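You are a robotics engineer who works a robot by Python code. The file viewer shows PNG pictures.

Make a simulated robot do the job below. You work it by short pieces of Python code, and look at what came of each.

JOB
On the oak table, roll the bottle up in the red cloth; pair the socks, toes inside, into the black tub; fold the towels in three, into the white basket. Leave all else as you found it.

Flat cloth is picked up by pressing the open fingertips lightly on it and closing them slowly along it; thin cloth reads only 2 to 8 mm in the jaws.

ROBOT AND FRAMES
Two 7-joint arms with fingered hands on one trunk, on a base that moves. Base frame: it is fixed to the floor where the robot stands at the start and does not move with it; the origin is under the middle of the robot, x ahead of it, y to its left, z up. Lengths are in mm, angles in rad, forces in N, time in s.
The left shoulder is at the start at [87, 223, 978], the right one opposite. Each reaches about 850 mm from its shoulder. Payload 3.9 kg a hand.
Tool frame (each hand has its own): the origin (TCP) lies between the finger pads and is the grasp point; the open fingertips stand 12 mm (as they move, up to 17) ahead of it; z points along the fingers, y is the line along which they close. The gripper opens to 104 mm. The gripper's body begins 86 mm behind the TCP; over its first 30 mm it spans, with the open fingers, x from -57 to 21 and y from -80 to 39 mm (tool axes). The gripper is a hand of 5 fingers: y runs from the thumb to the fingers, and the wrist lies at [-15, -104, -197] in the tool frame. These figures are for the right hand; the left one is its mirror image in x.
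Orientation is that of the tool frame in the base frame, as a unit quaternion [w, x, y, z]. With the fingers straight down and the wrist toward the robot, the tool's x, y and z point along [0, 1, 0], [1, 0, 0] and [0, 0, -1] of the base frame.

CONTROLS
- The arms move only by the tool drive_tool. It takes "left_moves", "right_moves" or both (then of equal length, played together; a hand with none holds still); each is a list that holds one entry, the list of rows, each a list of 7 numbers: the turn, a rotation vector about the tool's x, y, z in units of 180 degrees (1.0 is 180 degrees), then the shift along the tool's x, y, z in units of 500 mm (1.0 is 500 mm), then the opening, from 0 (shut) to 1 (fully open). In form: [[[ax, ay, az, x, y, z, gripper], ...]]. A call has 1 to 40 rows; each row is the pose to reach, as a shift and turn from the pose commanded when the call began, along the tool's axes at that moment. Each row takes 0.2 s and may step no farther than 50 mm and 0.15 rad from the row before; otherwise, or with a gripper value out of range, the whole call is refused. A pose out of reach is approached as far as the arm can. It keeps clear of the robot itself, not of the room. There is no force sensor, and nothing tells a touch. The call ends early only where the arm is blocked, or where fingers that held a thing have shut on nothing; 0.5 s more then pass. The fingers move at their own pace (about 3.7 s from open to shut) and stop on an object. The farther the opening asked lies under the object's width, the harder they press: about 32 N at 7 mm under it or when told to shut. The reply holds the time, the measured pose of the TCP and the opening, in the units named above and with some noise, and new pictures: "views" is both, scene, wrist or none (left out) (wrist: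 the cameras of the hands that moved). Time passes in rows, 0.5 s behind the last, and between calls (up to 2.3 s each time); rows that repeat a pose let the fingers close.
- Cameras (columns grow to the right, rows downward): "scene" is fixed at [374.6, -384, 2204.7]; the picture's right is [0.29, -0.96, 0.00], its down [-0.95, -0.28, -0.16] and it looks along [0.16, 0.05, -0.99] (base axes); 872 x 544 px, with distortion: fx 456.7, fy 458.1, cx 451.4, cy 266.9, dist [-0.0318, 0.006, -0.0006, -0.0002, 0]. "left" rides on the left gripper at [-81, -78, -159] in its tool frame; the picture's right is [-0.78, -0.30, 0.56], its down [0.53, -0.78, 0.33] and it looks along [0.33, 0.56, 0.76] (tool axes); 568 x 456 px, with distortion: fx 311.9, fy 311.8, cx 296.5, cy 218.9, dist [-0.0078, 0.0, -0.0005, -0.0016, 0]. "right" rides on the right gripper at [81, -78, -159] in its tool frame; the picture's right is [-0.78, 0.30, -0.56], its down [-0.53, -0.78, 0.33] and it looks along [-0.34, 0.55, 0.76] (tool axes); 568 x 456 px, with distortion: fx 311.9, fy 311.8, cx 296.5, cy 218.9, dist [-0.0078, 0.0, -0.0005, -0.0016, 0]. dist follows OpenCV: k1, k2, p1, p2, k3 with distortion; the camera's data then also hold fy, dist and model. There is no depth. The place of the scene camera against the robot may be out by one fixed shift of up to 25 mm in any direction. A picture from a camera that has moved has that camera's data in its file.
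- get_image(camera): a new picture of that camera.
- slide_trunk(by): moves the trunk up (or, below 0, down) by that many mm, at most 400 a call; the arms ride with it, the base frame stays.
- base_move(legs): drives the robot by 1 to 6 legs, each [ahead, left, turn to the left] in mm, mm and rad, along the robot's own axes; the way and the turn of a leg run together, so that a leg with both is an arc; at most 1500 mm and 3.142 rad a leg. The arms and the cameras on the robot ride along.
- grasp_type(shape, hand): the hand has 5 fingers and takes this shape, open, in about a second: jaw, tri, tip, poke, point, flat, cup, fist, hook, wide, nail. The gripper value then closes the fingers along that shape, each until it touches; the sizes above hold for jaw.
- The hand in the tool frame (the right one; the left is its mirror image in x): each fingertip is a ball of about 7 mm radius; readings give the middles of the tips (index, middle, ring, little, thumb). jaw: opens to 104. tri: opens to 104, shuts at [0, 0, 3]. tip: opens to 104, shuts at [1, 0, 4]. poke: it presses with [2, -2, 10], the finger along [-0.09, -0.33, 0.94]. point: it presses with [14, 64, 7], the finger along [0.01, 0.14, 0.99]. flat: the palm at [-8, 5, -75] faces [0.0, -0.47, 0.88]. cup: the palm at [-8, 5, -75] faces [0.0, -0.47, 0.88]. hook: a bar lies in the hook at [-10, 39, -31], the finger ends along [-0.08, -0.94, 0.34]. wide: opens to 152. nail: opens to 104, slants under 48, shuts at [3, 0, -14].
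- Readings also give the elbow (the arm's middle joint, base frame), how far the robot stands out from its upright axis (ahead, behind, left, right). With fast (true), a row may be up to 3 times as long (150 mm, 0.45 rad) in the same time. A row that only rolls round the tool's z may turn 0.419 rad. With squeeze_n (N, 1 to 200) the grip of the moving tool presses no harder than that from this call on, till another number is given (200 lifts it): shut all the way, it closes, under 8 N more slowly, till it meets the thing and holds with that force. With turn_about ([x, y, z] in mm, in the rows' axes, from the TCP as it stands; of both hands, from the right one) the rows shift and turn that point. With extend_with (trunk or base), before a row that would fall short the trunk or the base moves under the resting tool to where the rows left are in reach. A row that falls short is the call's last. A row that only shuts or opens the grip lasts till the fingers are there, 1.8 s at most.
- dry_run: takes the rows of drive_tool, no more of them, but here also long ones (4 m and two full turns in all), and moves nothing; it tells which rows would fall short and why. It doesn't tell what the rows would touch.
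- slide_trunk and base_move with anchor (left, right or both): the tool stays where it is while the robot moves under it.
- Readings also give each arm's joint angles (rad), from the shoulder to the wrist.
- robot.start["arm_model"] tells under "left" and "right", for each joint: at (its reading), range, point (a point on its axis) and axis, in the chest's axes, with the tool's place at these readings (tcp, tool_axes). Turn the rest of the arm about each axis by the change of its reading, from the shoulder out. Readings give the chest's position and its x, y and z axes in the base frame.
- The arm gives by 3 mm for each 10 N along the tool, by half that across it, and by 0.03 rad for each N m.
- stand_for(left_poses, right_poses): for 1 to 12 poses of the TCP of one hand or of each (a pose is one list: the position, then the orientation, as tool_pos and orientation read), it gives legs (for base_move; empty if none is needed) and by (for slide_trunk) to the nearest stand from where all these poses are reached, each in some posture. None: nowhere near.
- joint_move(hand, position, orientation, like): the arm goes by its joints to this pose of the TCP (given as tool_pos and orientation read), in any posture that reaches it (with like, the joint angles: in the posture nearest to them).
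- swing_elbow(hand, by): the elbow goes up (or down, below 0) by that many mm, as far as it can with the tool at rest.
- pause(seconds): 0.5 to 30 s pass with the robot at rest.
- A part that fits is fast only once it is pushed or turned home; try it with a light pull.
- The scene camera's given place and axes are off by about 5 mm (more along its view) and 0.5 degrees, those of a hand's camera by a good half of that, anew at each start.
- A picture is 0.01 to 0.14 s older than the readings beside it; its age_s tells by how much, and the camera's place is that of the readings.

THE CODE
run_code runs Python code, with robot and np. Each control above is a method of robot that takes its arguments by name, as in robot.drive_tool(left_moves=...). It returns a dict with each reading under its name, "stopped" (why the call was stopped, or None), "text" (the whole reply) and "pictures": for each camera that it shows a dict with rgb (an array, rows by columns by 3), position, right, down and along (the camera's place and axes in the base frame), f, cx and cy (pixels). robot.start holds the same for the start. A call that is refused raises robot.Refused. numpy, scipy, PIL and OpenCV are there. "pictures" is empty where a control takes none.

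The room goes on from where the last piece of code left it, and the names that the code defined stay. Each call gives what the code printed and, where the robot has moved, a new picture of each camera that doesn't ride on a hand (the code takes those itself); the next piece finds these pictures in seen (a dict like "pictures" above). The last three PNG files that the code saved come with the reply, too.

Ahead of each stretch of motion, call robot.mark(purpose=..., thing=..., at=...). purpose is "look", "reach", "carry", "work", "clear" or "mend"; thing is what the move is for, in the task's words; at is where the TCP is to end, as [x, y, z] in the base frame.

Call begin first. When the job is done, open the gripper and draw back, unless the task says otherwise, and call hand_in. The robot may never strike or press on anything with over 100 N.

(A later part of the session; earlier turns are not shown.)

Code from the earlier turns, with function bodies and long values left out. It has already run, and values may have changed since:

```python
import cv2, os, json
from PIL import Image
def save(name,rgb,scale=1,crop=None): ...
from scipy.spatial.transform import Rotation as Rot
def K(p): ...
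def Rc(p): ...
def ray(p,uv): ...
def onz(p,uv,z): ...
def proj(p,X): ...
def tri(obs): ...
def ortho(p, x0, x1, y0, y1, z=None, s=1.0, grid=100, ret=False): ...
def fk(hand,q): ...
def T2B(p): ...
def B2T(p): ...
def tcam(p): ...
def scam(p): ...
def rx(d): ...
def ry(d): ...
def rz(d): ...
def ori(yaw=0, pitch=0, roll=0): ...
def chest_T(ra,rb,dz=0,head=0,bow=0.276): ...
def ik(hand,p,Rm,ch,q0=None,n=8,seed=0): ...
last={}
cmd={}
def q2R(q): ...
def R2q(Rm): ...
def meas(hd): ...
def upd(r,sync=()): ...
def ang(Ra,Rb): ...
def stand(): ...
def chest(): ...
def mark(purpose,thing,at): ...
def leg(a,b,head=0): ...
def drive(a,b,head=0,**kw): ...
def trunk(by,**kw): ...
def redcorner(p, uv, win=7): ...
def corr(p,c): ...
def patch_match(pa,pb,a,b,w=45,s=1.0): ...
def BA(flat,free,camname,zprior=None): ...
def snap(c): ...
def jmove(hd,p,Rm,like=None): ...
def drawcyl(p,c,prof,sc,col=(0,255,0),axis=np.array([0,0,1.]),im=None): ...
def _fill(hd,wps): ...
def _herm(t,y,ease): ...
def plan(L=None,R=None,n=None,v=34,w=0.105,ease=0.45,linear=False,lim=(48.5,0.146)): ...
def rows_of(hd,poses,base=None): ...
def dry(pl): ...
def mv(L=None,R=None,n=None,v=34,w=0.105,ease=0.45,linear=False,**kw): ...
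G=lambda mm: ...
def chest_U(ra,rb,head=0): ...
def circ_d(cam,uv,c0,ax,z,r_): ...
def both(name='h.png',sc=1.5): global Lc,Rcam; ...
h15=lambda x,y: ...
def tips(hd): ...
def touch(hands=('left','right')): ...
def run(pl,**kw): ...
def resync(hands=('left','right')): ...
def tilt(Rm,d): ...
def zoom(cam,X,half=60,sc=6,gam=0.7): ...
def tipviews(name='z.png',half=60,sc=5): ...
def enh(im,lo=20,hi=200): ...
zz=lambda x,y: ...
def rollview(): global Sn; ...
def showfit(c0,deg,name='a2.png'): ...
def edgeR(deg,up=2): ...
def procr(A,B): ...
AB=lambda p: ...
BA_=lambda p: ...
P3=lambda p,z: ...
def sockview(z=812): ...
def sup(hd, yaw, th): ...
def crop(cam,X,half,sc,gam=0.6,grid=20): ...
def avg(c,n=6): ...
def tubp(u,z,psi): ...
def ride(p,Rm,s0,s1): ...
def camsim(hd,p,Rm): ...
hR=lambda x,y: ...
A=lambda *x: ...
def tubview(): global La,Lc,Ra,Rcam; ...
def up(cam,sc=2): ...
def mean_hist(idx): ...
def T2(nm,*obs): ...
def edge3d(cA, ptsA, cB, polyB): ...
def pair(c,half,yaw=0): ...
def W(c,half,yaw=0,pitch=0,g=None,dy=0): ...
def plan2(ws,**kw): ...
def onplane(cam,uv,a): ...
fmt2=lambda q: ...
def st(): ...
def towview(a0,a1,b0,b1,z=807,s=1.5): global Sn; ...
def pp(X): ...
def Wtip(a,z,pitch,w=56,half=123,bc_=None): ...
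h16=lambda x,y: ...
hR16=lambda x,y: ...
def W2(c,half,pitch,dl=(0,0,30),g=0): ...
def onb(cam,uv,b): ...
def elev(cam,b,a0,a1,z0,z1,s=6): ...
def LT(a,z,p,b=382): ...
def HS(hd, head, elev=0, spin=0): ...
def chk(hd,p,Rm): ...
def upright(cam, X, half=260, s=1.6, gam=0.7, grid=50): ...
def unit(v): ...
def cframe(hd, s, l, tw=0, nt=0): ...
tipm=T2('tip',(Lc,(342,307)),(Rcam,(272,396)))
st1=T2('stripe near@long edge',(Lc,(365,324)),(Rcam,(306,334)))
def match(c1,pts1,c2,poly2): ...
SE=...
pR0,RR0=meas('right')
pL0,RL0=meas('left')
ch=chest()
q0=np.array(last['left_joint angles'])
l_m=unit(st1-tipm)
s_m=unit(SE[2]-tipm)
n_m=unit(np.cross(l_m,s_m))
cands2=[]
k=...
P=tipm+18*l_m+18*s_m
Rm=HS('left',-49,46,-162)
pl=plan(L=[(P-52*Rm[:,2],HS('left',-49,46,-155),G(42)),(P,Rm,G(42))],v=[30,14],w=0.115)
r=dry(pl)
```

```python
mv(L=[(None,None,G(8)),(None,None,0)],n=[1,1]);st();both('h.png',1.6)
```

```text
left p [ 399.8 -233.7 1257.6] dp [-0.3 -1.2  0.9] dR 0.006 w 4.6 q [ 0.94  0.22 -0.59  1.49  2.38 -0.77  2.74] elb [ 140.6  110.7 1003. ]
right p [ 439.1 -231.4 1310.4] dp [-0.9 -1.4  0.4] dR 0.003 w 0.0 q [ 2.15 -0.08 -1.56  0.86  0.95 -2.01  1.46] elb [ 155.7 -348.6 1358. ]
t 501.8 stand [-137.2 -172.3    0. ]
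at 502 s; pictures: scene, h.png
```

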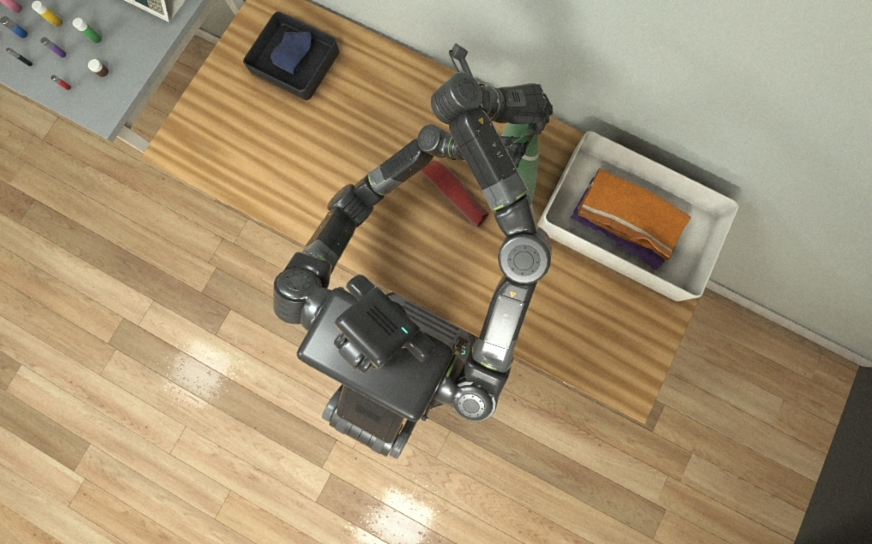

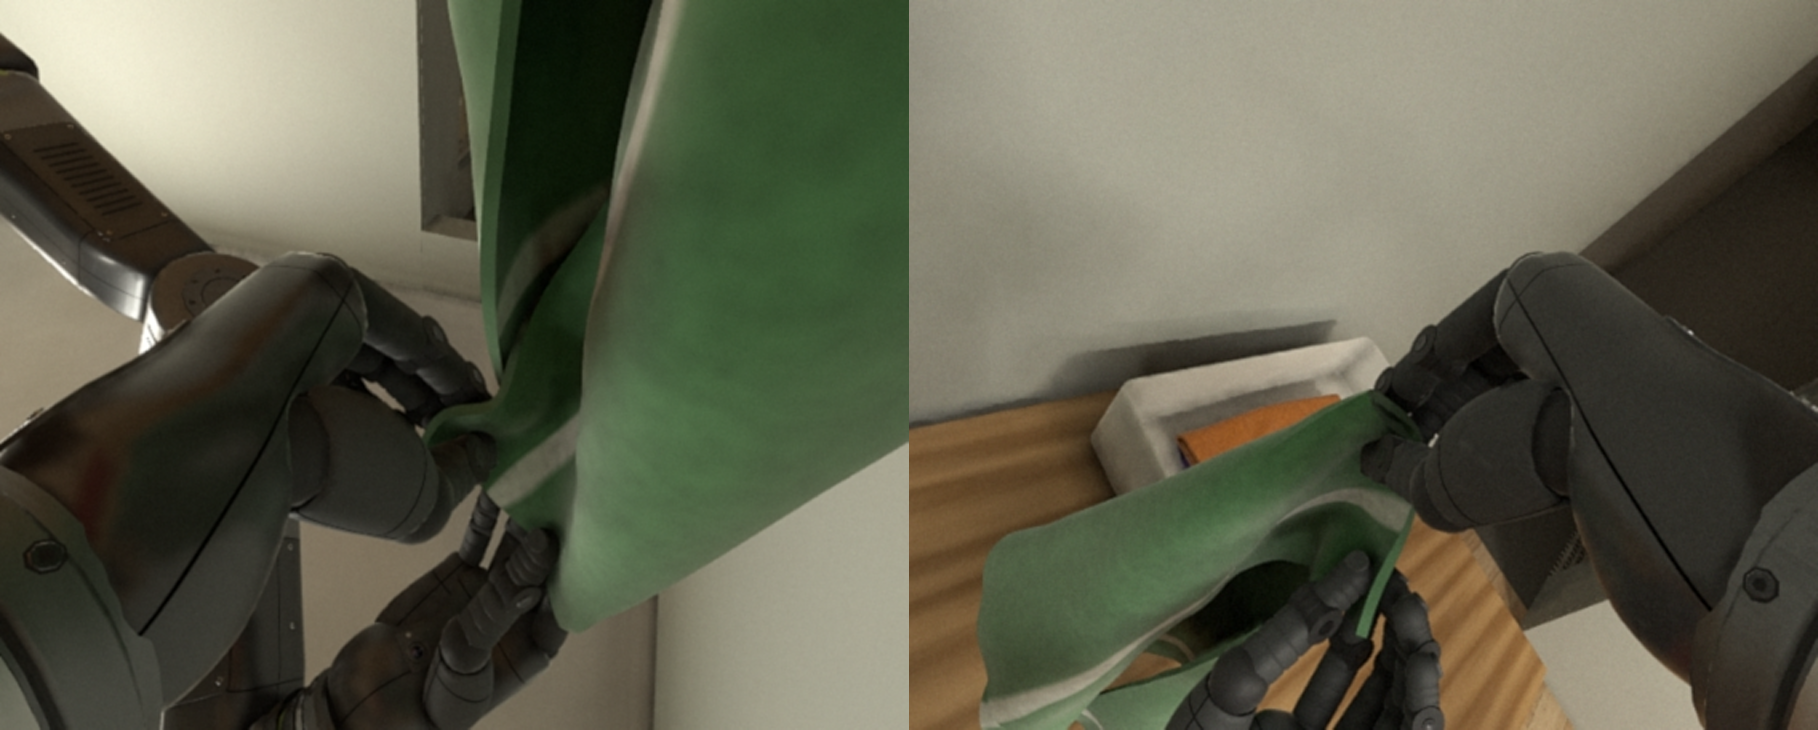

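```python
pL,RL,_=cmd['left'];pR,RR,_=cmd['right']
def both_move(d,dy):
    M=rz(dy);d=A(*d);return (pL+d,M@RL,0),(pL+d+M@(pR-pL),M@RR,0)
def dry2(pl):
    N=len(next(iter(pl.values())));idx=np.unique(np.linspace(0,N-1,min(N,40)).round().astype(int))
    return N,robot.dry_run(**{hd+'_moves':[rows_of(hd,[x[i] for i in idx])] for hd,x in pl.items()})['text'].split('\n')[0][:260]
for d,dy in [((70,0,50),0),((70,0,50),12),((80,0,30),15),((70,-10,30),20)]:
    l1,r1=both_move(d,dy)
    r1o=(r1[0],r1[1],G(34))
    Lw=[l1,(l1[0],l1[1],0),(l1[0]+A(5,10,15),HS('left',-49+dy/2,46,-150),0),(A(485,-190,1335),HS('left',-52,36,-95),0),(A(495,-140,1365),HS('left',-55,10,-30),0),(A(500,-110,1390),HS('left',-45,-25,35),0),(A(500,-90,1400),ori(-10,35),0)]
    Rw=[r1,r1o,(r1[0]+A(5,-55,30),ori(-25,22),G(44)),(A(490,-380,1350),ori(15,30),G(48)),(A(450,-390,1250),HS('right',50,-45,-50),G(50)),(A(420,-370,1150),HS('right',58,-15,-15),G(50)),(A(410,-360,1100),HS('right',62,0,0),G(50))]
    print([round(np.degrees(ang(a[1],b[1]))) for a,b in zip(Lw[:-1],Lw[1:])],[round(np.degrees(ang(a[1],b[1]))) for a,b in zip(Rw[:-1],Rw[1:])])
    pl=plan(L=Lw,R=Rw,n=[None,5,None,None,None,None,None],w=0.13)
    print(d,dy,dry2(pl))
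```

```text
[0, 12, 54, 68, 72, 50] [0, 25, 41, 28, 43, 21]
(70, 0, 50) 0 (48, 'left hand would fall short: row 23, 24, 25, 26, 27, 28, 29, 30, 31, 32, 33, 34, 35, 36, 37, 38, 39, 40 (row 23: joint 3, 5 at its end (1 is at the shoulder); short by 5.0 mm and 0.14 rad; the last pose is in reach with the trunk moved by -50.0 mm; with extend_')
[0, 9, 50, 68, 72, 50] [0, 13, 41, 28, 43, 21]
(70, 0, 50) 12 (45, 'left hand would fall short: row 22, 23, 24, 25, 26, 27, 28, 29, 30, 31, 32, 33, 34, 35, 36, 37, 38, 39, 40 (row 22: joint 3, 5 at its end (1 is at the shoulder); short by 5.0 mm and 0.122 rad; the last pose is in reach with the trunk moved by -50.0 mm; with ex')
[0, 8, 50, 68, 72, 50] [0, 10, 41, 28, 43, 21]
(80, 0, 30) 15 (45, 'left hand would fall short: row 22, 23, 24, 25, 26, 27, 28, 29, 30, 31, 32, 33, 34, 35, 36, 37, 38, 39, 40 (row 22: joint 3, 5 at its end (1 is at the shoulder); short by 5.0 mm and 0.122 rad; the last pose is in reach with the trunk moved by -50.0 mm; with ex')
[0, 8, 48, 68, 72, 50] [0, 5, 41, 28, 43, 21]
(70, -10, 30) 20 (46, 'left hand would fall short: row 23, 24, 25, 26, 27, 28, 29, 30, 31, 32, 33, 34, 35, 36, 37, 38, 39, 40 (row 23: joint 3, 5 at its end (1 is at the shoulder); short by 4.0 mm and 0.122 rad; the last pose is in reach with the trunk moved by -50.0 mm; with extend')
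at 503 s; pictures: scene
```

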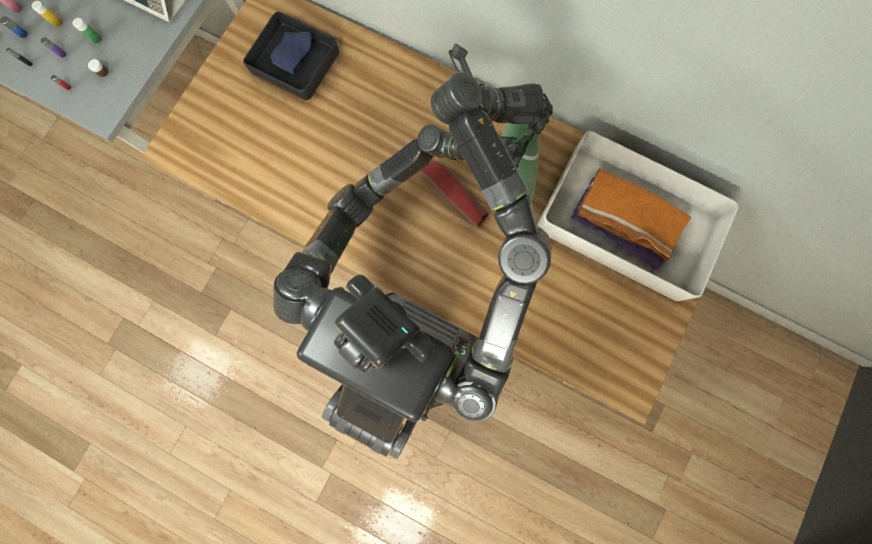

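```python
ch=chest();qL=np.array(last['left_joint angles']);qR=np.array(last['right_joint angles'])
l1,r1=both_move((70,0,50),12)
def fkT(hd,q):
    tp,tR,pts,axs=fk(hd,q);return ch[1]@tp+ch[0],ch[1]@tR
def jpath(hd,a,b,qa0,qb0,ss):
    ra=ik(hd,a[0],a[1],ch,q0=qa0,n=1);rb=ik(hd,b[0],b[1],ch,q0=qb0,n=1);print(hd,fmt2(ra['q']),round(ra['err'],1),fmt2(rb['q']),round(rb['err'],1))
    return [fkT(hd,ra['q']+(rb['q']-ra['q'])*s) for s in ss]
Lend=(A(500,-90,1400),ori(-15,40));Rend=(A(410,-360,1100),HS('right',62))
JL=jpath('left',l1,Lend,qL,[1.9,0.2,-1.2,1.1,0.8,-1.3,0.9],[0.2,0.4,0.6,0.8])
JR=jpath('right',(r1[0]+A(5,-55,30),ori(-25,22)),Rend,qR,[0.5,0.7,-0.5,1.9,0.8,-0.2,1.7],[0.25,0.5,0.75])
for p,R_ in JL+JR: print(np.round(p),'z',np.round(R_[:,2],2),'y',np.round(R_[:,1],2))
```

```text
left [ 1.11  0.16 -0.62  1.31  2.34 -0.61  2.73] 0.0 [ 1.93  0.42 -1.09  1.3   0.92 -1.13  0.64] 0.0
right [ 2.19  0.01 -1.43  0.62  0.93 -1.56  0.91] 0.0 [ 0.32  0.56 -0.09  2.01  0.81 -0.6   1.48] 0.0
[ 440. -257. 1336.] z [ 0.1 -0.7  0.7] y [ 0.1 -0.7 -0.7]
[ 427. -266. 1338.] z [-0.2 -0.9  0.4] y [ 0.7 -0.4 -0.6]
[ 440. -245. 1333.] z [-0.1 -1.  -0.2] y [ 1.  -0.1 -0.2]
[ 474. -185. 1347.] z [ 0.2 -0.7 -0.7] y [ 0.9 -0.   0.3]
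[ 548. -184. 1209.] z [ 0.2  0.3 -0.9] y [ 1.  -0.2  0.1]
[ 525. -168. 1125.] z [ 0.1  0.7 -0.7] y [ 1.  -0.2  0. ]
[ 487. -247. 1096.] z [ 0.3  0.9 -0.3] y [ 0.9 -0.3 -0. ]
at 503 s; pictures: none, as the robot has not moved
```

```python
r1o=(r1[0],r1[1],G(34))
def mid(a,b,s=0.5): return Rot.from_rotvec(Rot.from_matrix(b@a.T).as_rotvec()*s).as_matrix()@a
Lw=[l1,(l1[0],l1[1],0),(l1[0]+A(0,2,10),mid(l1[1],JL[0][1],0.4),0),(A(470,-225,1335),JL[0][1],0),(A(472,-210,1350),JL[1][1],0),(A(480,-180,1365),JL[2][1],0),(A(492,-135,1385),JL[3][1],0),(Lend[0],Lend[1],0)]
Rw=[r1,r1o,(r1[0]+A(5,-55,25),ori(-25,22),G(44)),(A(500,-360,1340),ori(0,22),G(48)),(A(480,-410,1270),JR[0][1],G(50)),(A(455,-420,1190),JR[1][1],G(50)),(A(430,-395,1130),JR[2][1],G(50)),(Rend[0],Rend[1],G(50))]
print([round(np.degrees(ang(a[1],b[1]))) for a,b in zip(Lw[:-1],Lw[1:])],[round(np.degrees(ang(a[1],b[1]))) for a,b in zip(Rw[:-1],Rw[1:])])
pl=plan(L=Lw,R=Rw,n=[None,5]+[None]*6,w=0.13)
N,t=dry2(pl);print(N,t)
```

```text
[0, 19, 29, 48, 47, 45, 43] [0, 13, 25, 25, 30, 26, 19]
42 left hand would fall short: row 32, 33, 34, 35, 36, 37, 38, 39, 40 (row 32: the arm is stretched; short by 8.0 mm and 5.131 rad; another posture of the arm reaches the last pose; with extend_with the robot looks for a place from which the rows are in reach)
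at 503 s; pictures: scene
```

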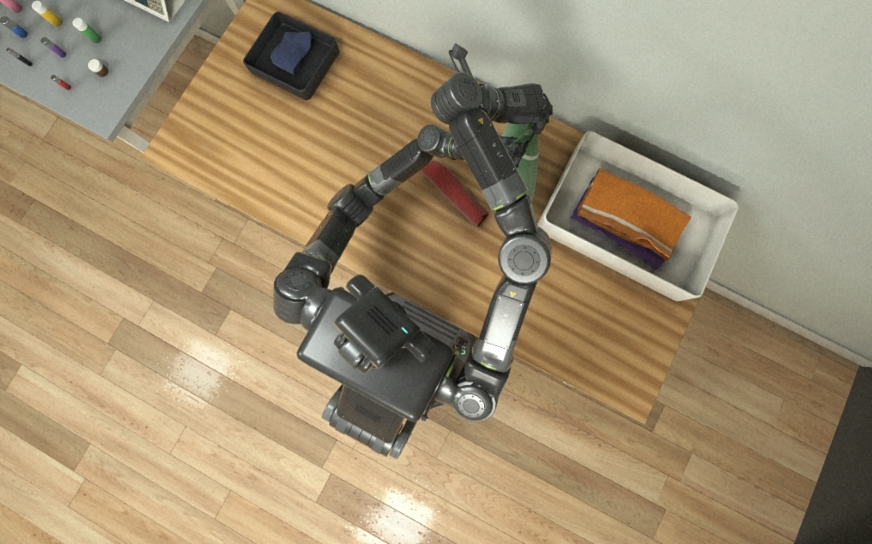

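```python
def unwrap(rows):
    out=[];prev=np.zeros(3)
    for r_ in rows:
        v=np.array(r_[:3]);n_=np.linalg.norm(v);alt=v*(1-2/n_) if n_>1e-6 else v
        v=alt if np.linalg.norm(alt-prev)<np.linalg.norm(v-prev) else v;prev=v;out.append([float(x) for x in v]+list(r_[3:]))
    return out
def dry2(pl):
    N=len(next(iter(pl.values())));idx=np.unique(np.linspace(0,N-1,min(N,40)).round().astype(int))
    return N,robot.dry_run(**{hd+'_moves':[unwrap(rows_of(hd,[x[i] for i in idx]))] for hd,x in pl.items()})['text'].split('\n')[0][:260]
try:
    N,t=dry2(pl);print(N,t)
except Exception as e: print(e);t=''
if 'every row' in t:
    mark('carry','green towel',Lend[0]);run(pl);st();both('h.png',1.6)
```

```text
42 right hand would fall short: row 3, 4, 5, 6, 7, 8, 9 (row 3: the arm is stretched; short by 16.0 mm and 0.035 rad; another posture of the arm reaches the last pose; with extend_with the robot looks for a place from which the rows are in reach)
at 503 s; pictures: scene
```

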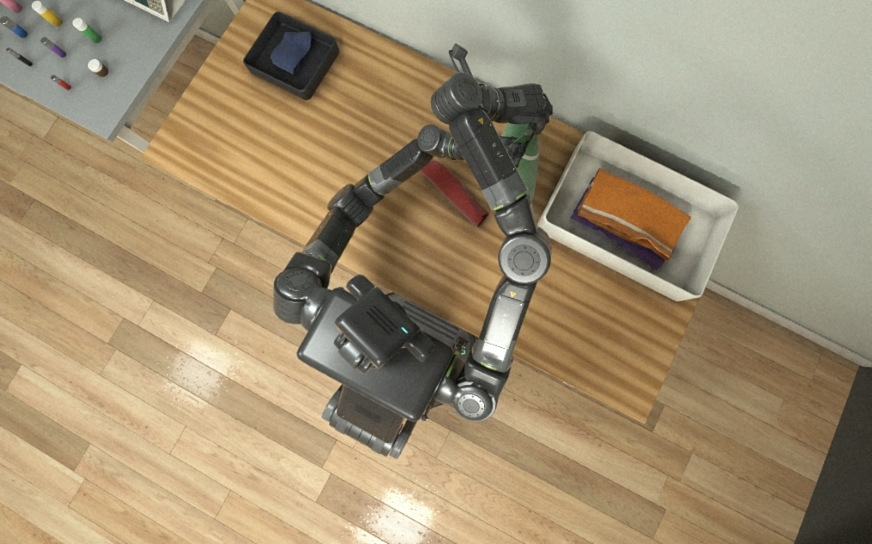

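```python
r1=(A(506,-232,1356),ori(-22,26),0);r1o=(r1[0],r1[1],G(34))
Rw=[r1,r1o,(r1[0]+A(5,-55,22),ori(-12,24),G(44)),(A(500,-365,1340),ori(2,20),G(48)),(A(480,-410,1270),JR[0][1],G(50)),(A(455,-420,1190),JR[1][1],G(50)),(A(430,-395,1130),JR[2][1],G(50)),(Rend[0],Rend[1],G(50))]
pl=plan(L=Lw,R=Rw,n=[5,5]+[None]*6,w=0.13)
N,t=dry2(pl);print(N,t)
if 'every row' in t:
    mark('carry','green towel',Lend[0]);run(pl);st();both('h.png',1.6)
```

```text
44 every row is in reach
left p [ 498.9  -91.3 1401. ] dp [-1.1 -1.3  1. ] dR 0.001 w 0.2 q [ 2.    0.45 -1.2   1.31  0.99 -1.09  0.68] elb [ 153.6  176.3 1311. ]
right p [ 409.  -360.6 1100. ] dp [-1.  -0.6 -0. ] dR 0.002 w 46.8 q [ 0.49  0.95 -0.5   2.02  0.31 -0.36  2.31] elb [ -16.6 -657.2 1018. ]
t 515.4 stand [-137.2 -172.3    0. ]
at 516 s; pictures: scene, h.png
```

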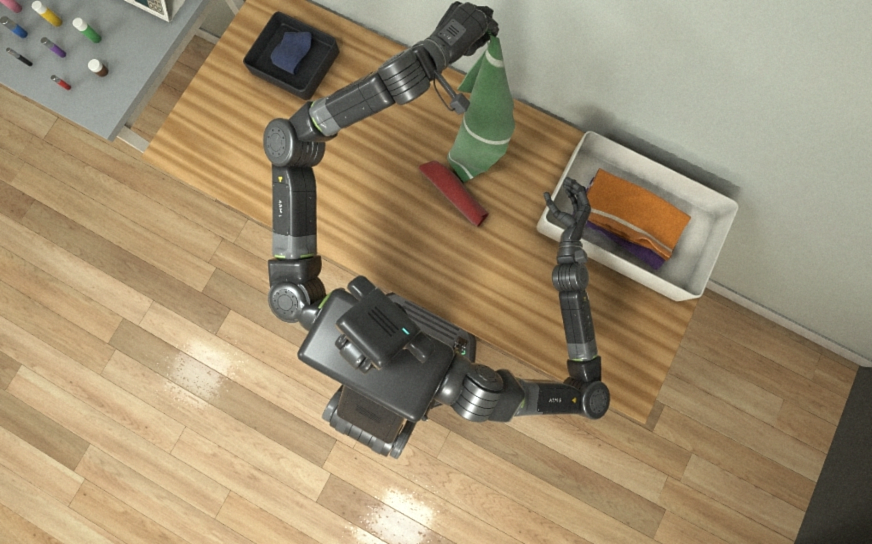

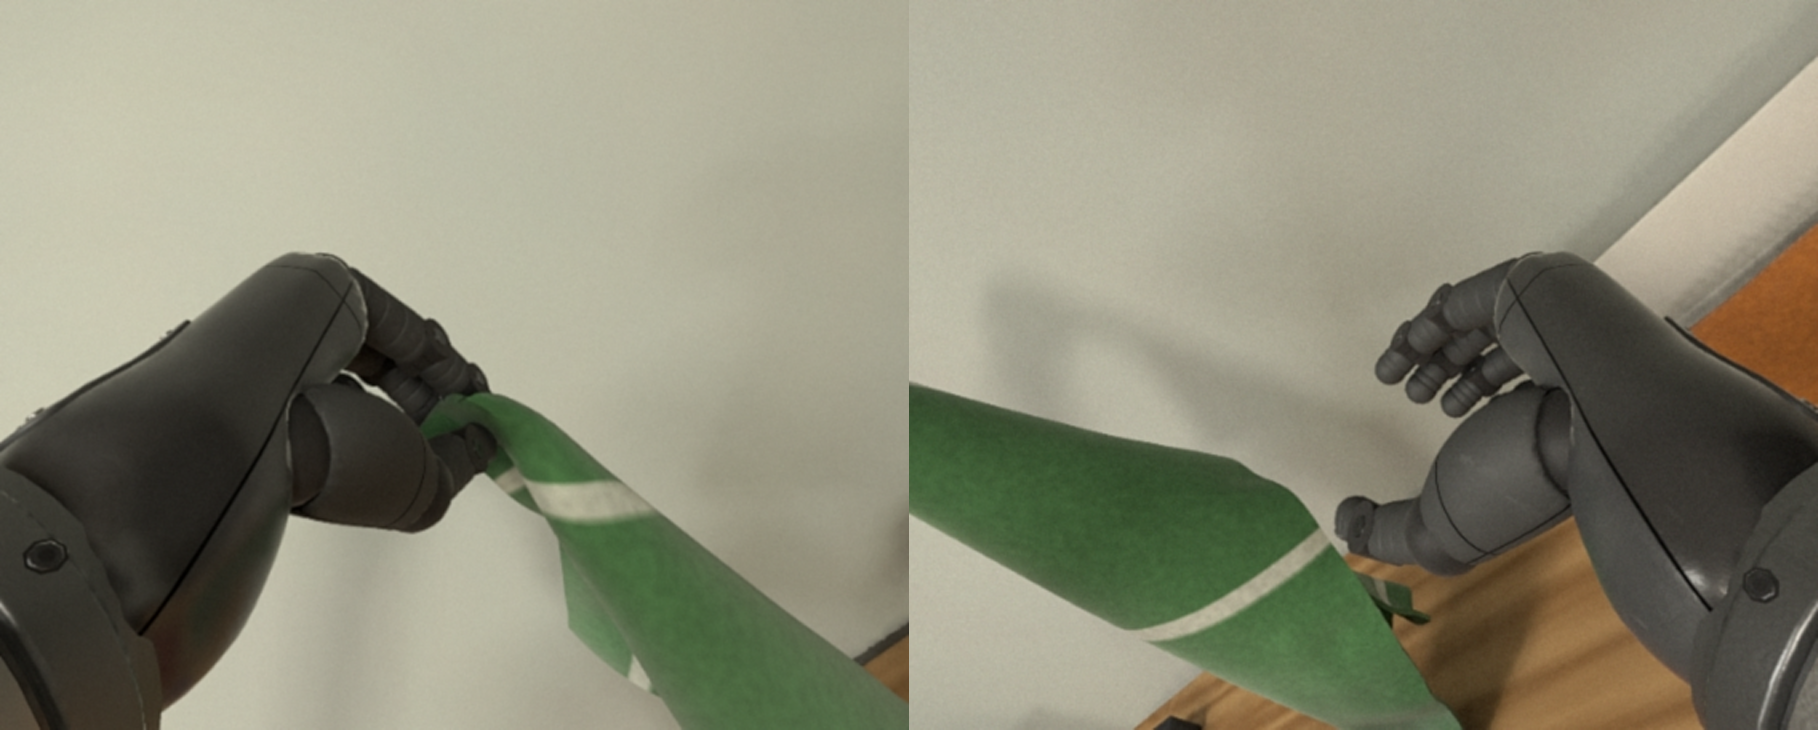

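```python
Lc,Rcam,Sn=snap('left'),snap('right'),snap('scene')
Image.fromarray(np.hstack([up(Lc,1.6),up(Rcam,1.6)])).save('h.png')
i3,f3=crop(Sn,A(500,-90,1120),95,6,gam=0.7,grid=10)
i1,f1=crop(Lc,A(500,-80,1250),114,5,gam=0.65,grid=20)
Image.fromarray(np.hstack([i1,i3])).save('c.png')
i2,g2=upright(Rcam,(500,-90,1050),half=270,s=2.2);Image.fromarray(i2).save('d.png');print(Lc['position'],Rcam['position'])
```

```text
[ 320.4 -127.2 1473.6] [ 262.6 -464.7 1182.9]
at 518 s; pictures: h.png, d.png
```

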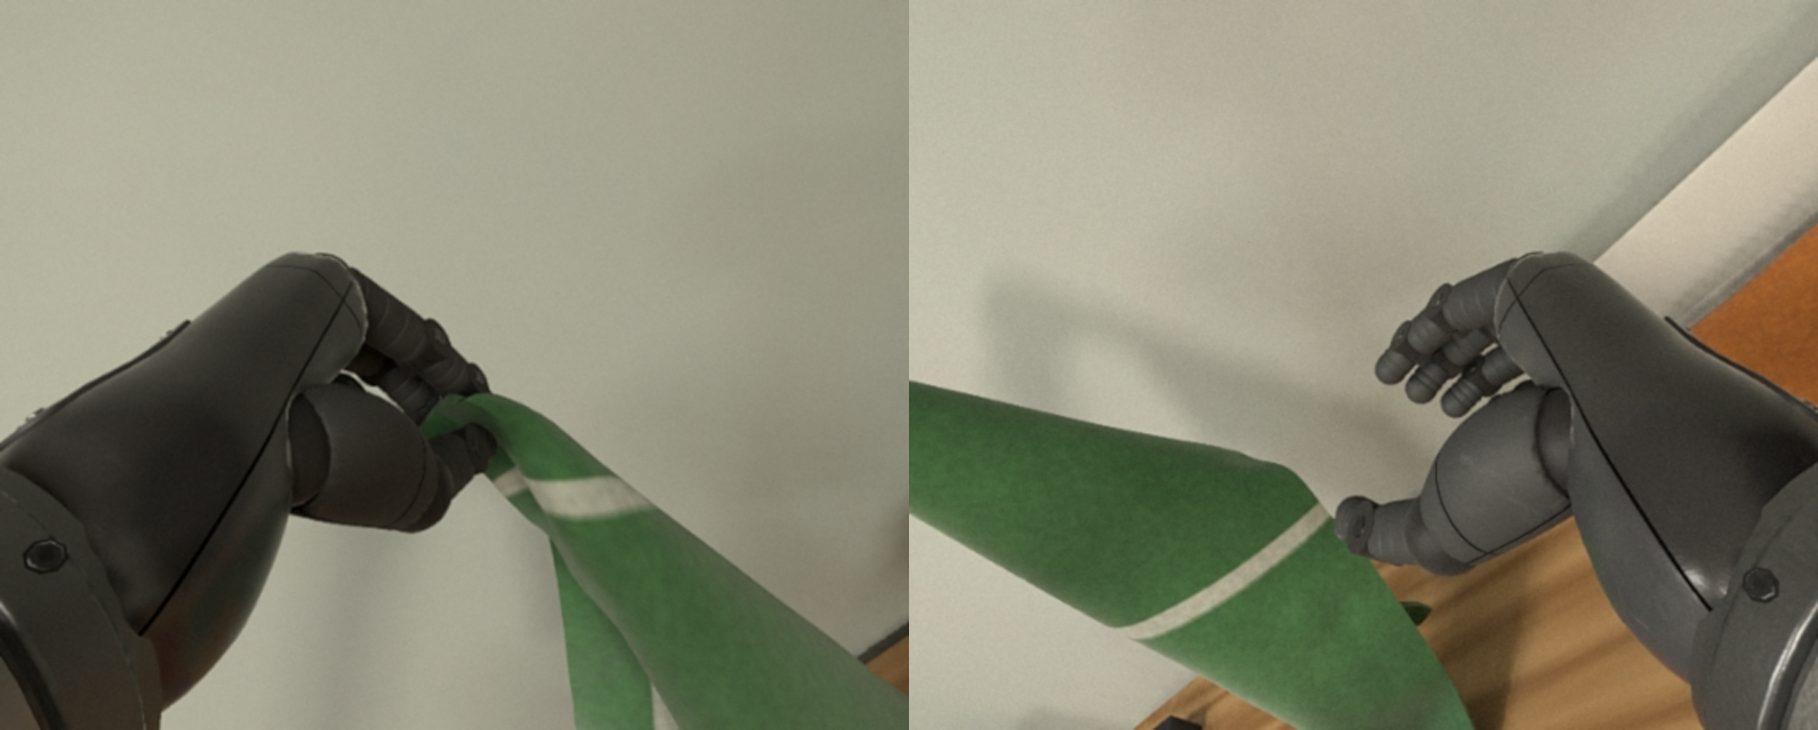

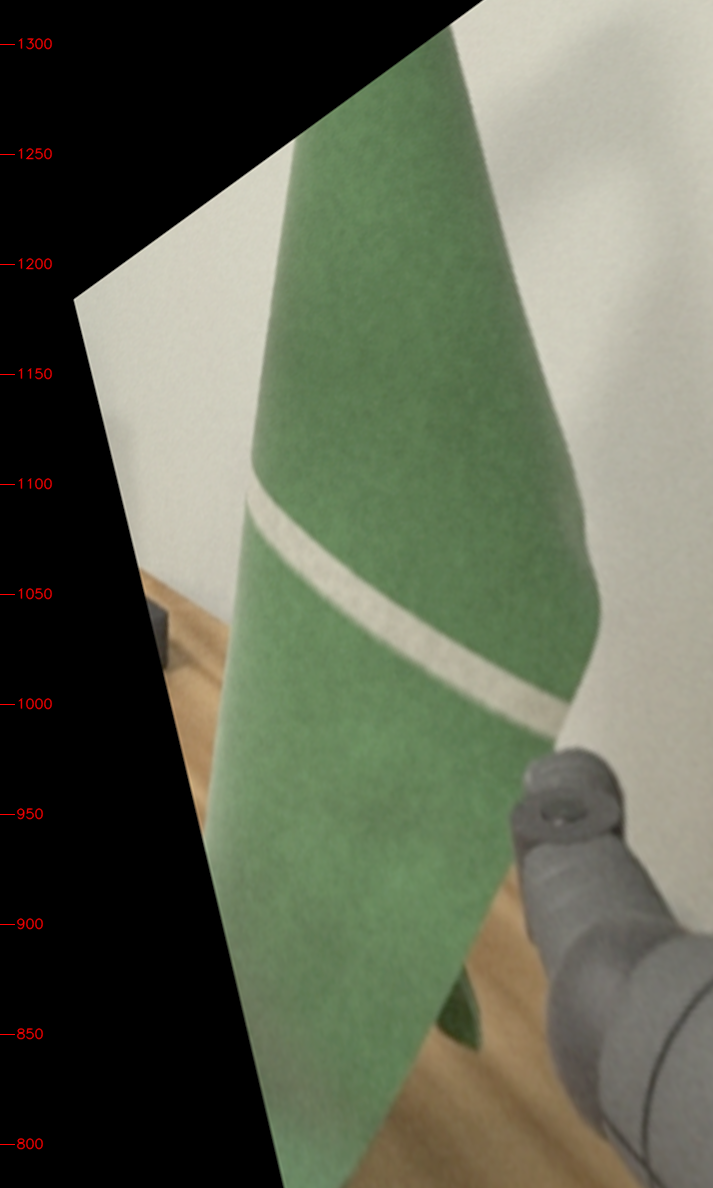

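```python
Lc,Sn=snap('left'),snap('scene')
i3,f3=crop(Sn,A(500,-90,1120),95,5,gam=0.7,grid=10)
Image.fromarray(i3).save('c.png')
im=cv2.resize(Lc['rgb'][216:456,250:568],None,fx=3.5,fy=3.5,interpolation=cv2.INTER_CUBIC);Image.fromarray((255*(im/255.)**0.65).astype(np.uint8)).save('d.png')
```

```text
at 521 s; pictures: c.png, d.png
```

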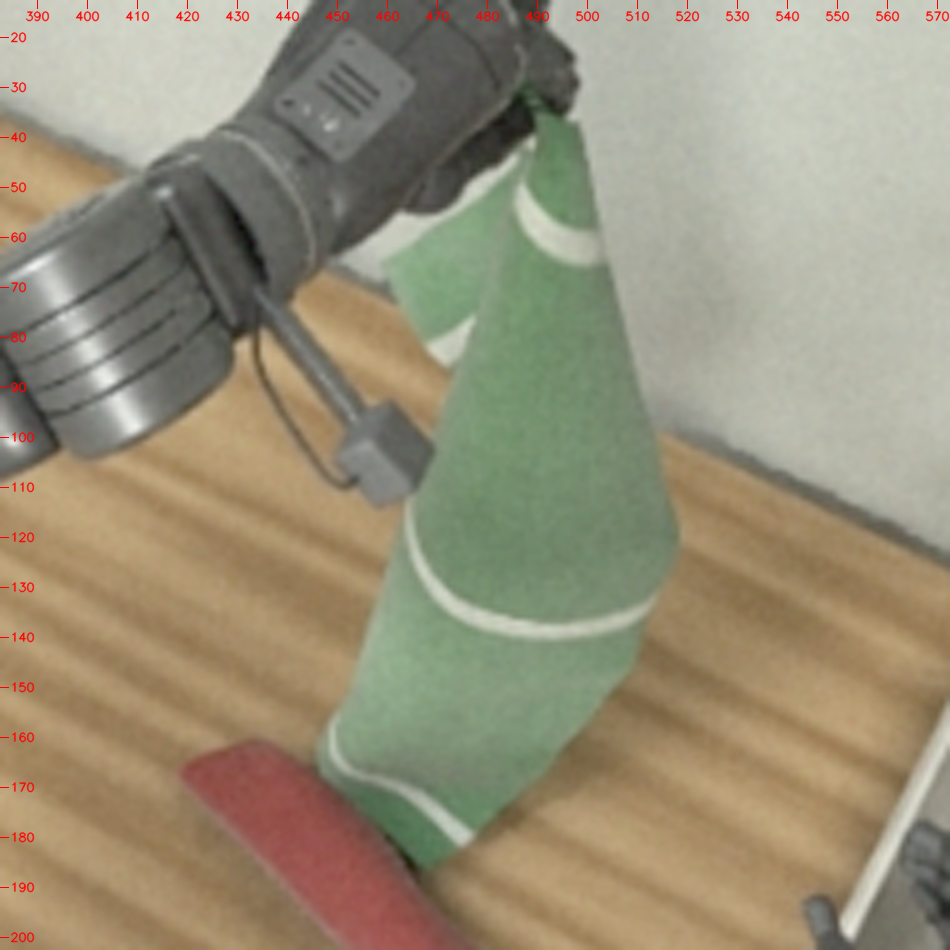

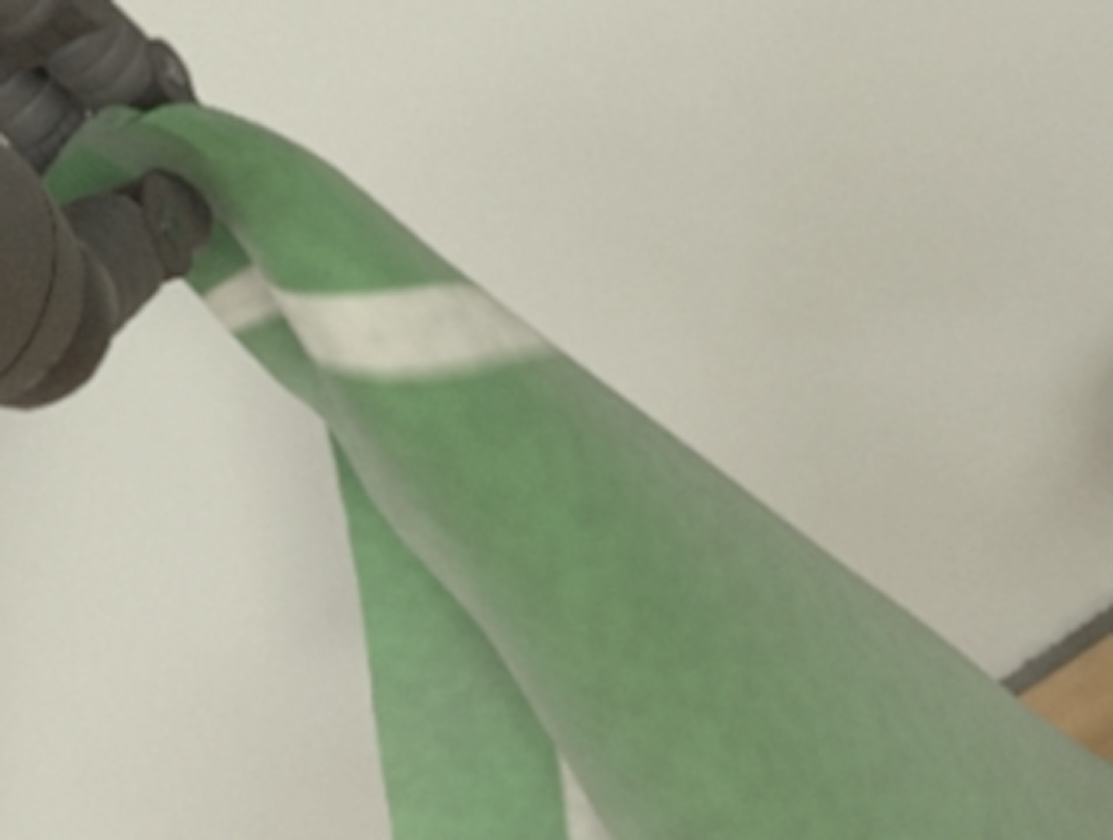

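```python
pL0,RL0=meas('left');pR0,RR0=meas('right')
for nm,uv in dict(corner=(459,65),stripe1=(467.5,81),stripe2=(472,86),rightbulge=(518.5,121),tip=(468,187)).items():
    print(nm,[(np.round(onz(Sn,uv,z)),round(np.linalg.norm(onz(Sn,uv,z)-pL0))) for z in ((1160,1130,1100,1070,1040) if nm!='tip' else (800,830))])
SE2=match(Lc,[(350,380),(356,415),(362,452)],Sn,[(488,42),(475,52),(459,65)])
ch=chest();qL=np.array(last['left_joint angles']);qR=np.array(last['right_joint angles'])
for P in [(480,-120,1400),(450,-170,1380)]:
  for yaw in (-90,-120,-150,-170,40,60):
    print(P,yaw,[(pitch,'ok' if 'every' in chk('left',P,ori(yaw,pitch)) else 'NO') for pitch in (40,20,0,-20)])
```

```text
corner [(array([ 562.,    0., 1160.]), 265), (array([ 580.,    9., 1130.]), 300), (array([ 598.,   18., 1100.]), 335), (array([ 615.,   27., 1070.]), 370), (array([ 633.,   35., 1040.]), 405)]
stripe1 [(array([ 533.,  -39., 1160.]), 249), (array([ 550.,  -31., 1130.]), 282), (array([ 567.,  -23., 1100.]), 316), (array([ 584.,  -16., 1070.]), 350), (array([ 601.,   -8., 1040.]), 384)]
stripe2 [(array([ 526.,  -55., 1160.]), 245), (array([ 543.,  -48., 1130.]), 278), (array([ 560.,  -41., 1100.]), 311), (array([ 576.,  -33., 1070.]), 345), (array([ 593.,  -26., 1040.]), 379)]
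rightbulge [(array([ 497., -198., 1160.]), 264), (array([ 512., -195., 1130.]), 291), (array([ 528., -192., 1100.]), 319), (array([ 544., -189., 1070.]), 348), (array([ 560., -186., 1040.]), 378)]
tip [(array([ 408., -120.,  800.]), 608), (array([ 398., -124.,  830.]), 581)]
(350, 380) [479.  49.] [ 549.4  -54.6 1275.8] [0.0, 0.0]
(356, 415) [471.  55.] [ 550.5  -36.5 1240.4] [0.0, 0.0]
(362, 452) [463.  62.] [ 548.   -17.1 1204.2] [0.0, 0.0]
(480, -120, 1400) -90 [(40, 'NO'), (20, 'NO'), (0, 'NO'), (-20, 'NO')]
(480, -120, 1400) -120 [(40, 'NO'), (20, 'NO'), (0, 'NO'), (-20, 'NO')]
(480, -120, 1400) -150 [(40, 'NO'), (20, 'NO'), (0, 'NO'), (-20, 'NO')]
(480, -120, 1400) -170 [(40, 'NO'), (20, 'NO'), (0, 'NO'), (-20, 'NO')]
(480, -120, 1400) 40 [(40, 'ok'), (20, 'NO'), (0, 'NO'), (-20, 'NO')]
(480, -120, 1400) 60 [(40, 'NO'), (20, 'NO'), (0, 'NO'), (-20, 'NO')]
(450, -170, 1380) -90 [(40, 'NO'), (20, 'NO'), (0, 'NO'), (-20, 'NO')]
(450, -170, 1380) -120 [(40, 'NO'), (20, 'NO'), (0, 'NO'), (-20, 'NO')]
(450, -170, 1380) -150 [(40, 'NO'), (20, 'NO'), (0, 'NO'), (-20, 'NO')]
(450, -170, 1380) -170 [(40, 'NO'), (20, 'NO'), (0, 'NO'), (-20, 'NO')]
(450, -170, 1380) 40 [(40, 'ok'), (20, 'NO'), (0, 'NO'), (-20, 'NO')]
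(450, -170, 1380) 60 [(40, 'NO'), (20, 'NO'), (0, 'NO'), (-20, 'NO')]
at 525 s; pictures: scene
```

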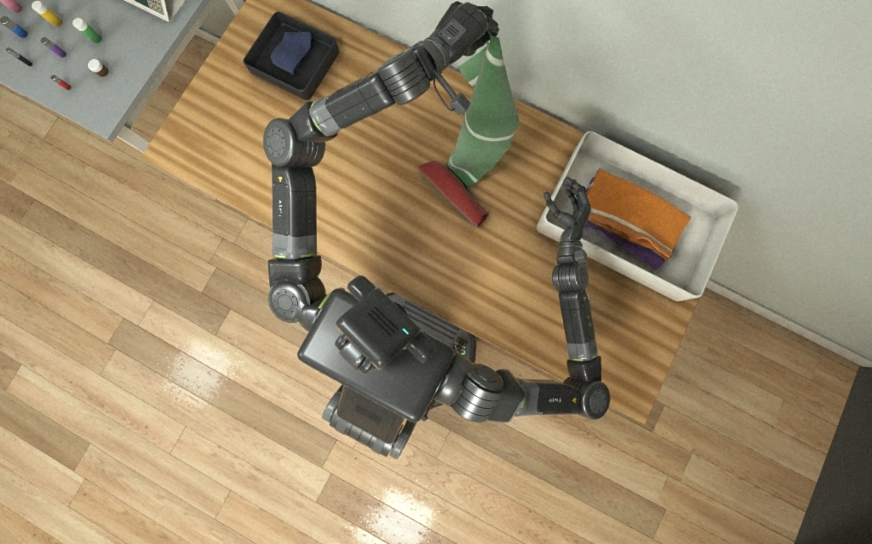

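```python
def feas(hd,p,Rm,q):
    # follow from the present pose in steps
    p0,R0=meas(hd);rv=Rot.from_matrix(Rm@R0.T).as_rotvec();k=max(3,int(np.linalg.norm(rv)/0.3))
    for s in np.linspace(0,1,k+1)[1:]:
        r=ik(hd,p0+(np.array(p)-p0)*s,Rot.from_rotvec(rv*s).as_matrix()@R0,ch,q0=q,n=1);q=r['q']
    return r
for P in [(350,-170,1400),(280,-200,1400),(350,-250,1330),(250,-200,1470),(350,-100,1300)]:
    for pitch in (40,70):
        out=[]
        for yaw in (-70,-90,-110,-130):
            r=feas('left',P,ori(yaw,pitch),qL);out.append('%d:%s/%.2f/%s'%(yaw,'ok' if r['err']<3 else 'NO',r['mg'],'D' if 'every' in chk('left',P,ori(yaw,pitch)) else '-'))
        print(P,pitch,' '.join(out))
for P in [(400,-250,1130),(450,-200,1130),(380,-300,1130)]:
    print(P,[(h,e,'ok' if 'every' in chk('right',P,HS('right',h,e)) else 'NO') for h in (120,135,150,165) for e in (0,25)])
```

```text
(350, -170, 1400) 40 -70:ok/0.79/D -90:ok/0.53/D -110:ok/0.09/D -130:NO/0.10/-
(350, -170, 1400) 70 -70:ok/0.78/D -90:ok/0.52/D -110:ok/0.40/D -130:NO/0.11/-
(280, -200, 1400) 40 -70:ok/0.84/D -90:ok/0.66/D -110:ok/0.38/D -130:NO/0.00/D
(280, -200, 1400) 70 -70:ok/0.57/D -90:ok/0.57/D -110:ok/0.41/D -130:ok/0.28/D
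(350, -250, 1330) 40 -70:ok/0.73/D -90:ok/0.55/D -110:ok/0.35/D -130:NO/0.00/-
(350, -250, 1330) 70 -70:ok/0.77/D -90:ok/0.46/D -110:ok/0.32/D -130:NO/0.18/-
(250, -200, 1470) 40 -70:ok/0.78/D -90:ok/0.61/D -110:ok/0.34/D -130:NO/0.00/-
(250, -200, 1470) 70 -70:ok/0.63/D -90:ok/0.58/D -110:ok/0.40/D -130:ok/0.26/D
(350, -100, 1300) 40 -70:ok/0.81/D -90:ok/0.52/D -110:ok/0.19/D -130:NO/0.00/-
(350, -100, 1300) 70 -70:ok/0.72/D -90:ok/0.61/D -110:ok/0.34/D -130:NO/0.00/D
(400, -250, 1130) [(120, 0, 'ok'), (120, 25, 'ok'), (135, 0, 'ok'), (135, 25, 'ok'), (150, 0, 'NO'), (150, 25, 'ok'), (165, 0, 'NO'), (165, 25, 'NO')]
(450, -200, 1130) [(120, 0, 'ok'), (120, 25, 'ok'), (135, 0, 'NO'), (135, 25, 'NO'), (150, 0, 'NO'), (150, 25, 'NO'), (165, 0, 'NO'), (165, 25, 'NO')]
(380, -300, 1130) [(120, 0, 'ok'), (120, 25, 'ok'), (135, 0, 'ok'), (135, 25, 'ok'), (150, 0, 'ok'), (150, 25, 'ok'), (165, 0, 'NO'), (165, 25, 'NO')]
at 525 s; pictures: scene
```

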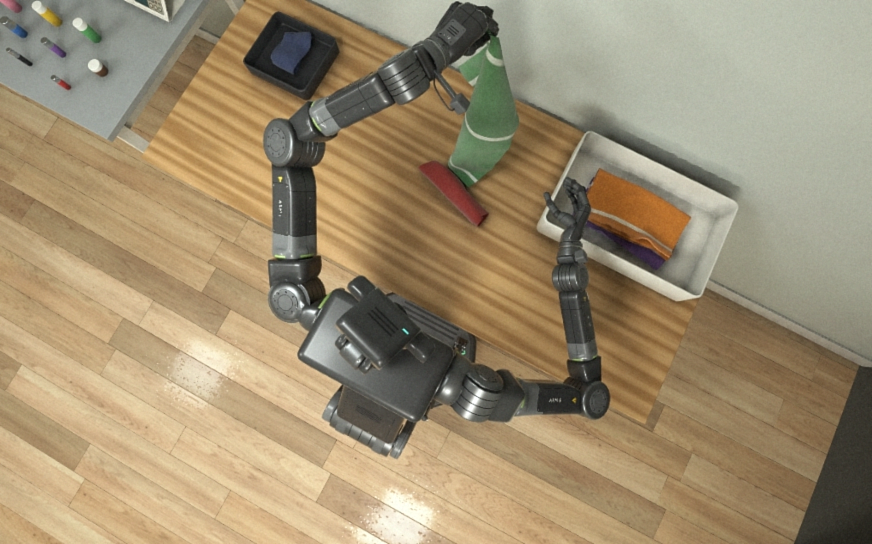

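```python
Lw=[(A(485,-95,1465),ori(-22,43),0),(A(420,-125,1495),ori(-55,48),0),(A(330,-170,1495),ori(-92,54),0),(A(275,-200,1485),ori(-118,58),0)]
Rw=[(A(412,-368,1110),HS('right',70,2),G(50)),(A(420,-385,1135),HS('right',92,8),G(50)),(A(422,-392,1165),HS('right',114,14),G(48)),(A(420,-392,1185),HS('right',128,18),G(46))]
pl=plan(L=Lw,R=Rw,n=[4,6,7,7])
N,t=dry2(pl);print(N,t)
if 'every row' in t:
    mark('reach','green towel corner',Rw[-1][0]);run(pl);st();both('h.png',1.6)
```

```text
24 every row is in reach
left p [ 273.8 -201.9 1486.6] dp [-1.2 -1.9  1.6] dR 0.004 w 0.0 q [ 1.84  0.04 -0.44  0.72  2.37 -1.57 -0.7 ] elb [ 190.7   56.1 1284. ]
right p [ 419.5 -393.3 1185.5] dp [-0.5 -1.3  0.5] dR 0.004 w 45.4 q [ 1.71  0.59 -2.36  0.68  0.87  1.71  3.  ] elb [ 160.3 -565.6 1205. ]
t 530.5 stand [-137.2 -172.3    0. ]
at 531 s; pictures: scene, h.png
```

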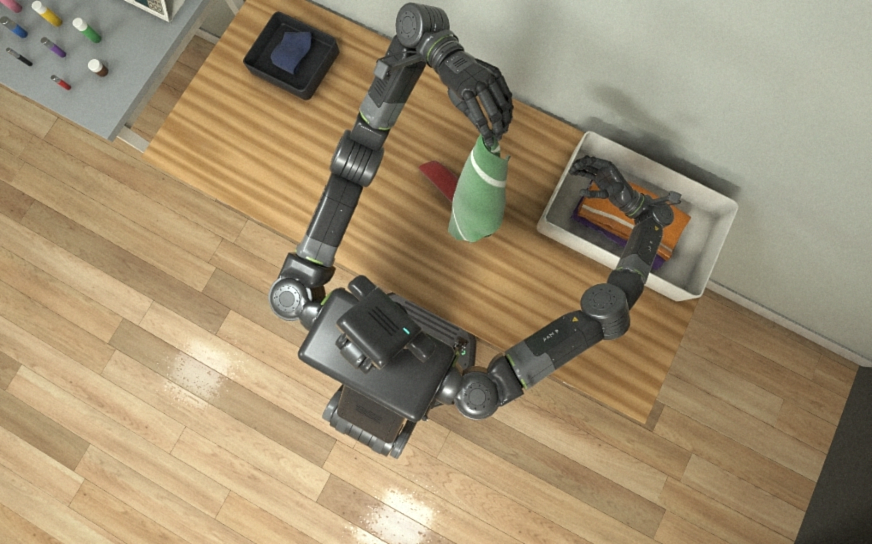

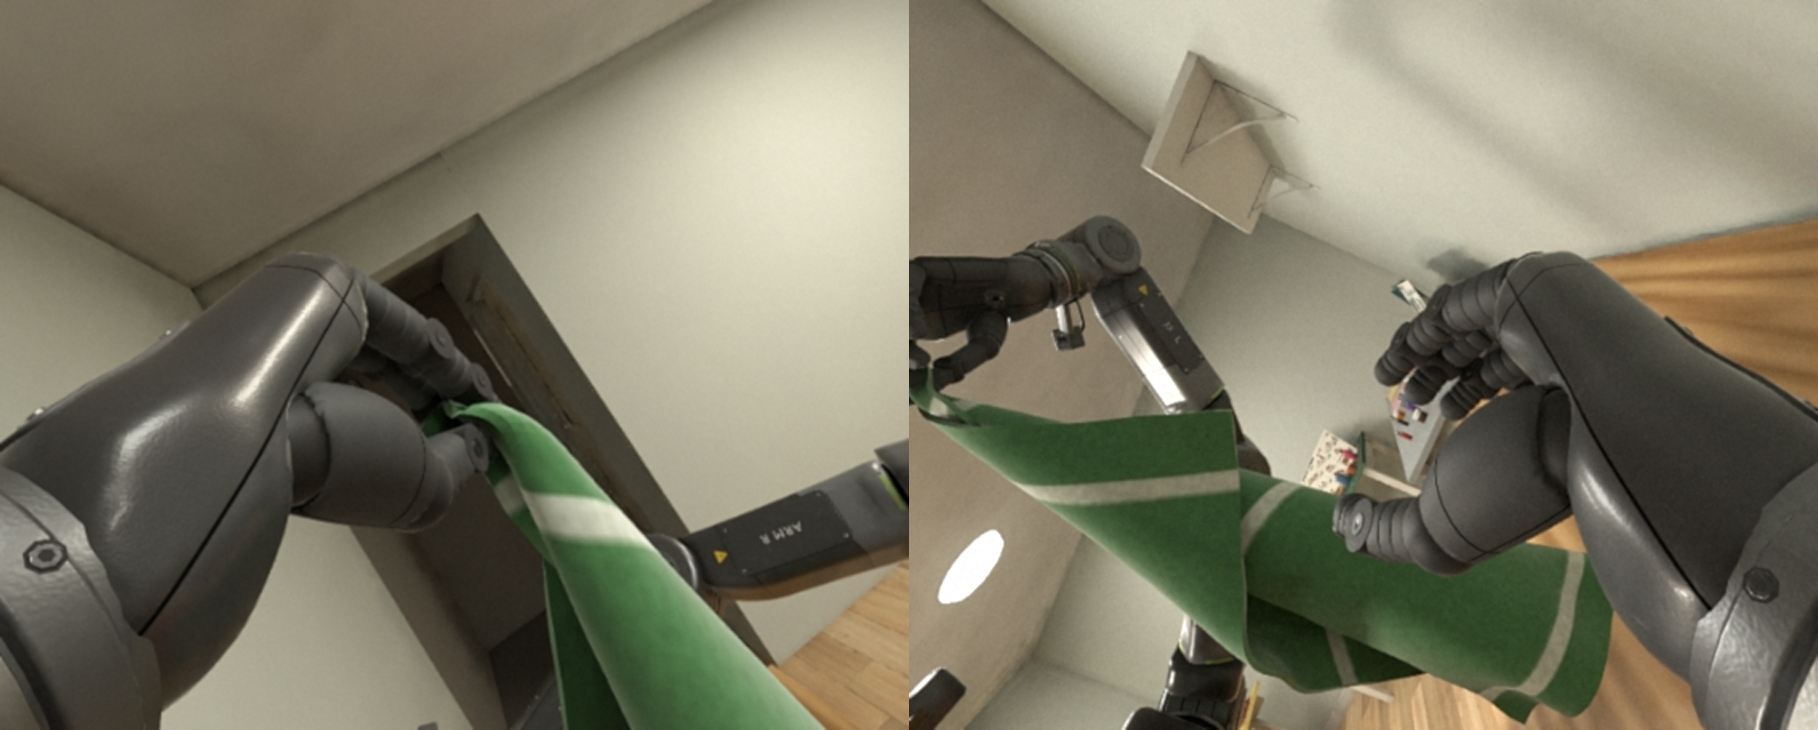

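```python
seq=[]
for i in range(6):
    seq.append((snap('right'),snap('scene')))
ims=[upright(r_,(290,-220,1200),half=330,s=0.9)[0] for r_,s_ in seq]
Image.fromarray(np.hstack(ims[:5])).save('c.png')
ims=[crop(s_,A(290,-220,1250),60,3,gam=0.8,grid=0)[0] for r_,s_ in seq]
Image.fromarray(np.hstack(ims[:5])).save('d.png')
```

```text
at 534 s; pictures: c.png, d.png
```

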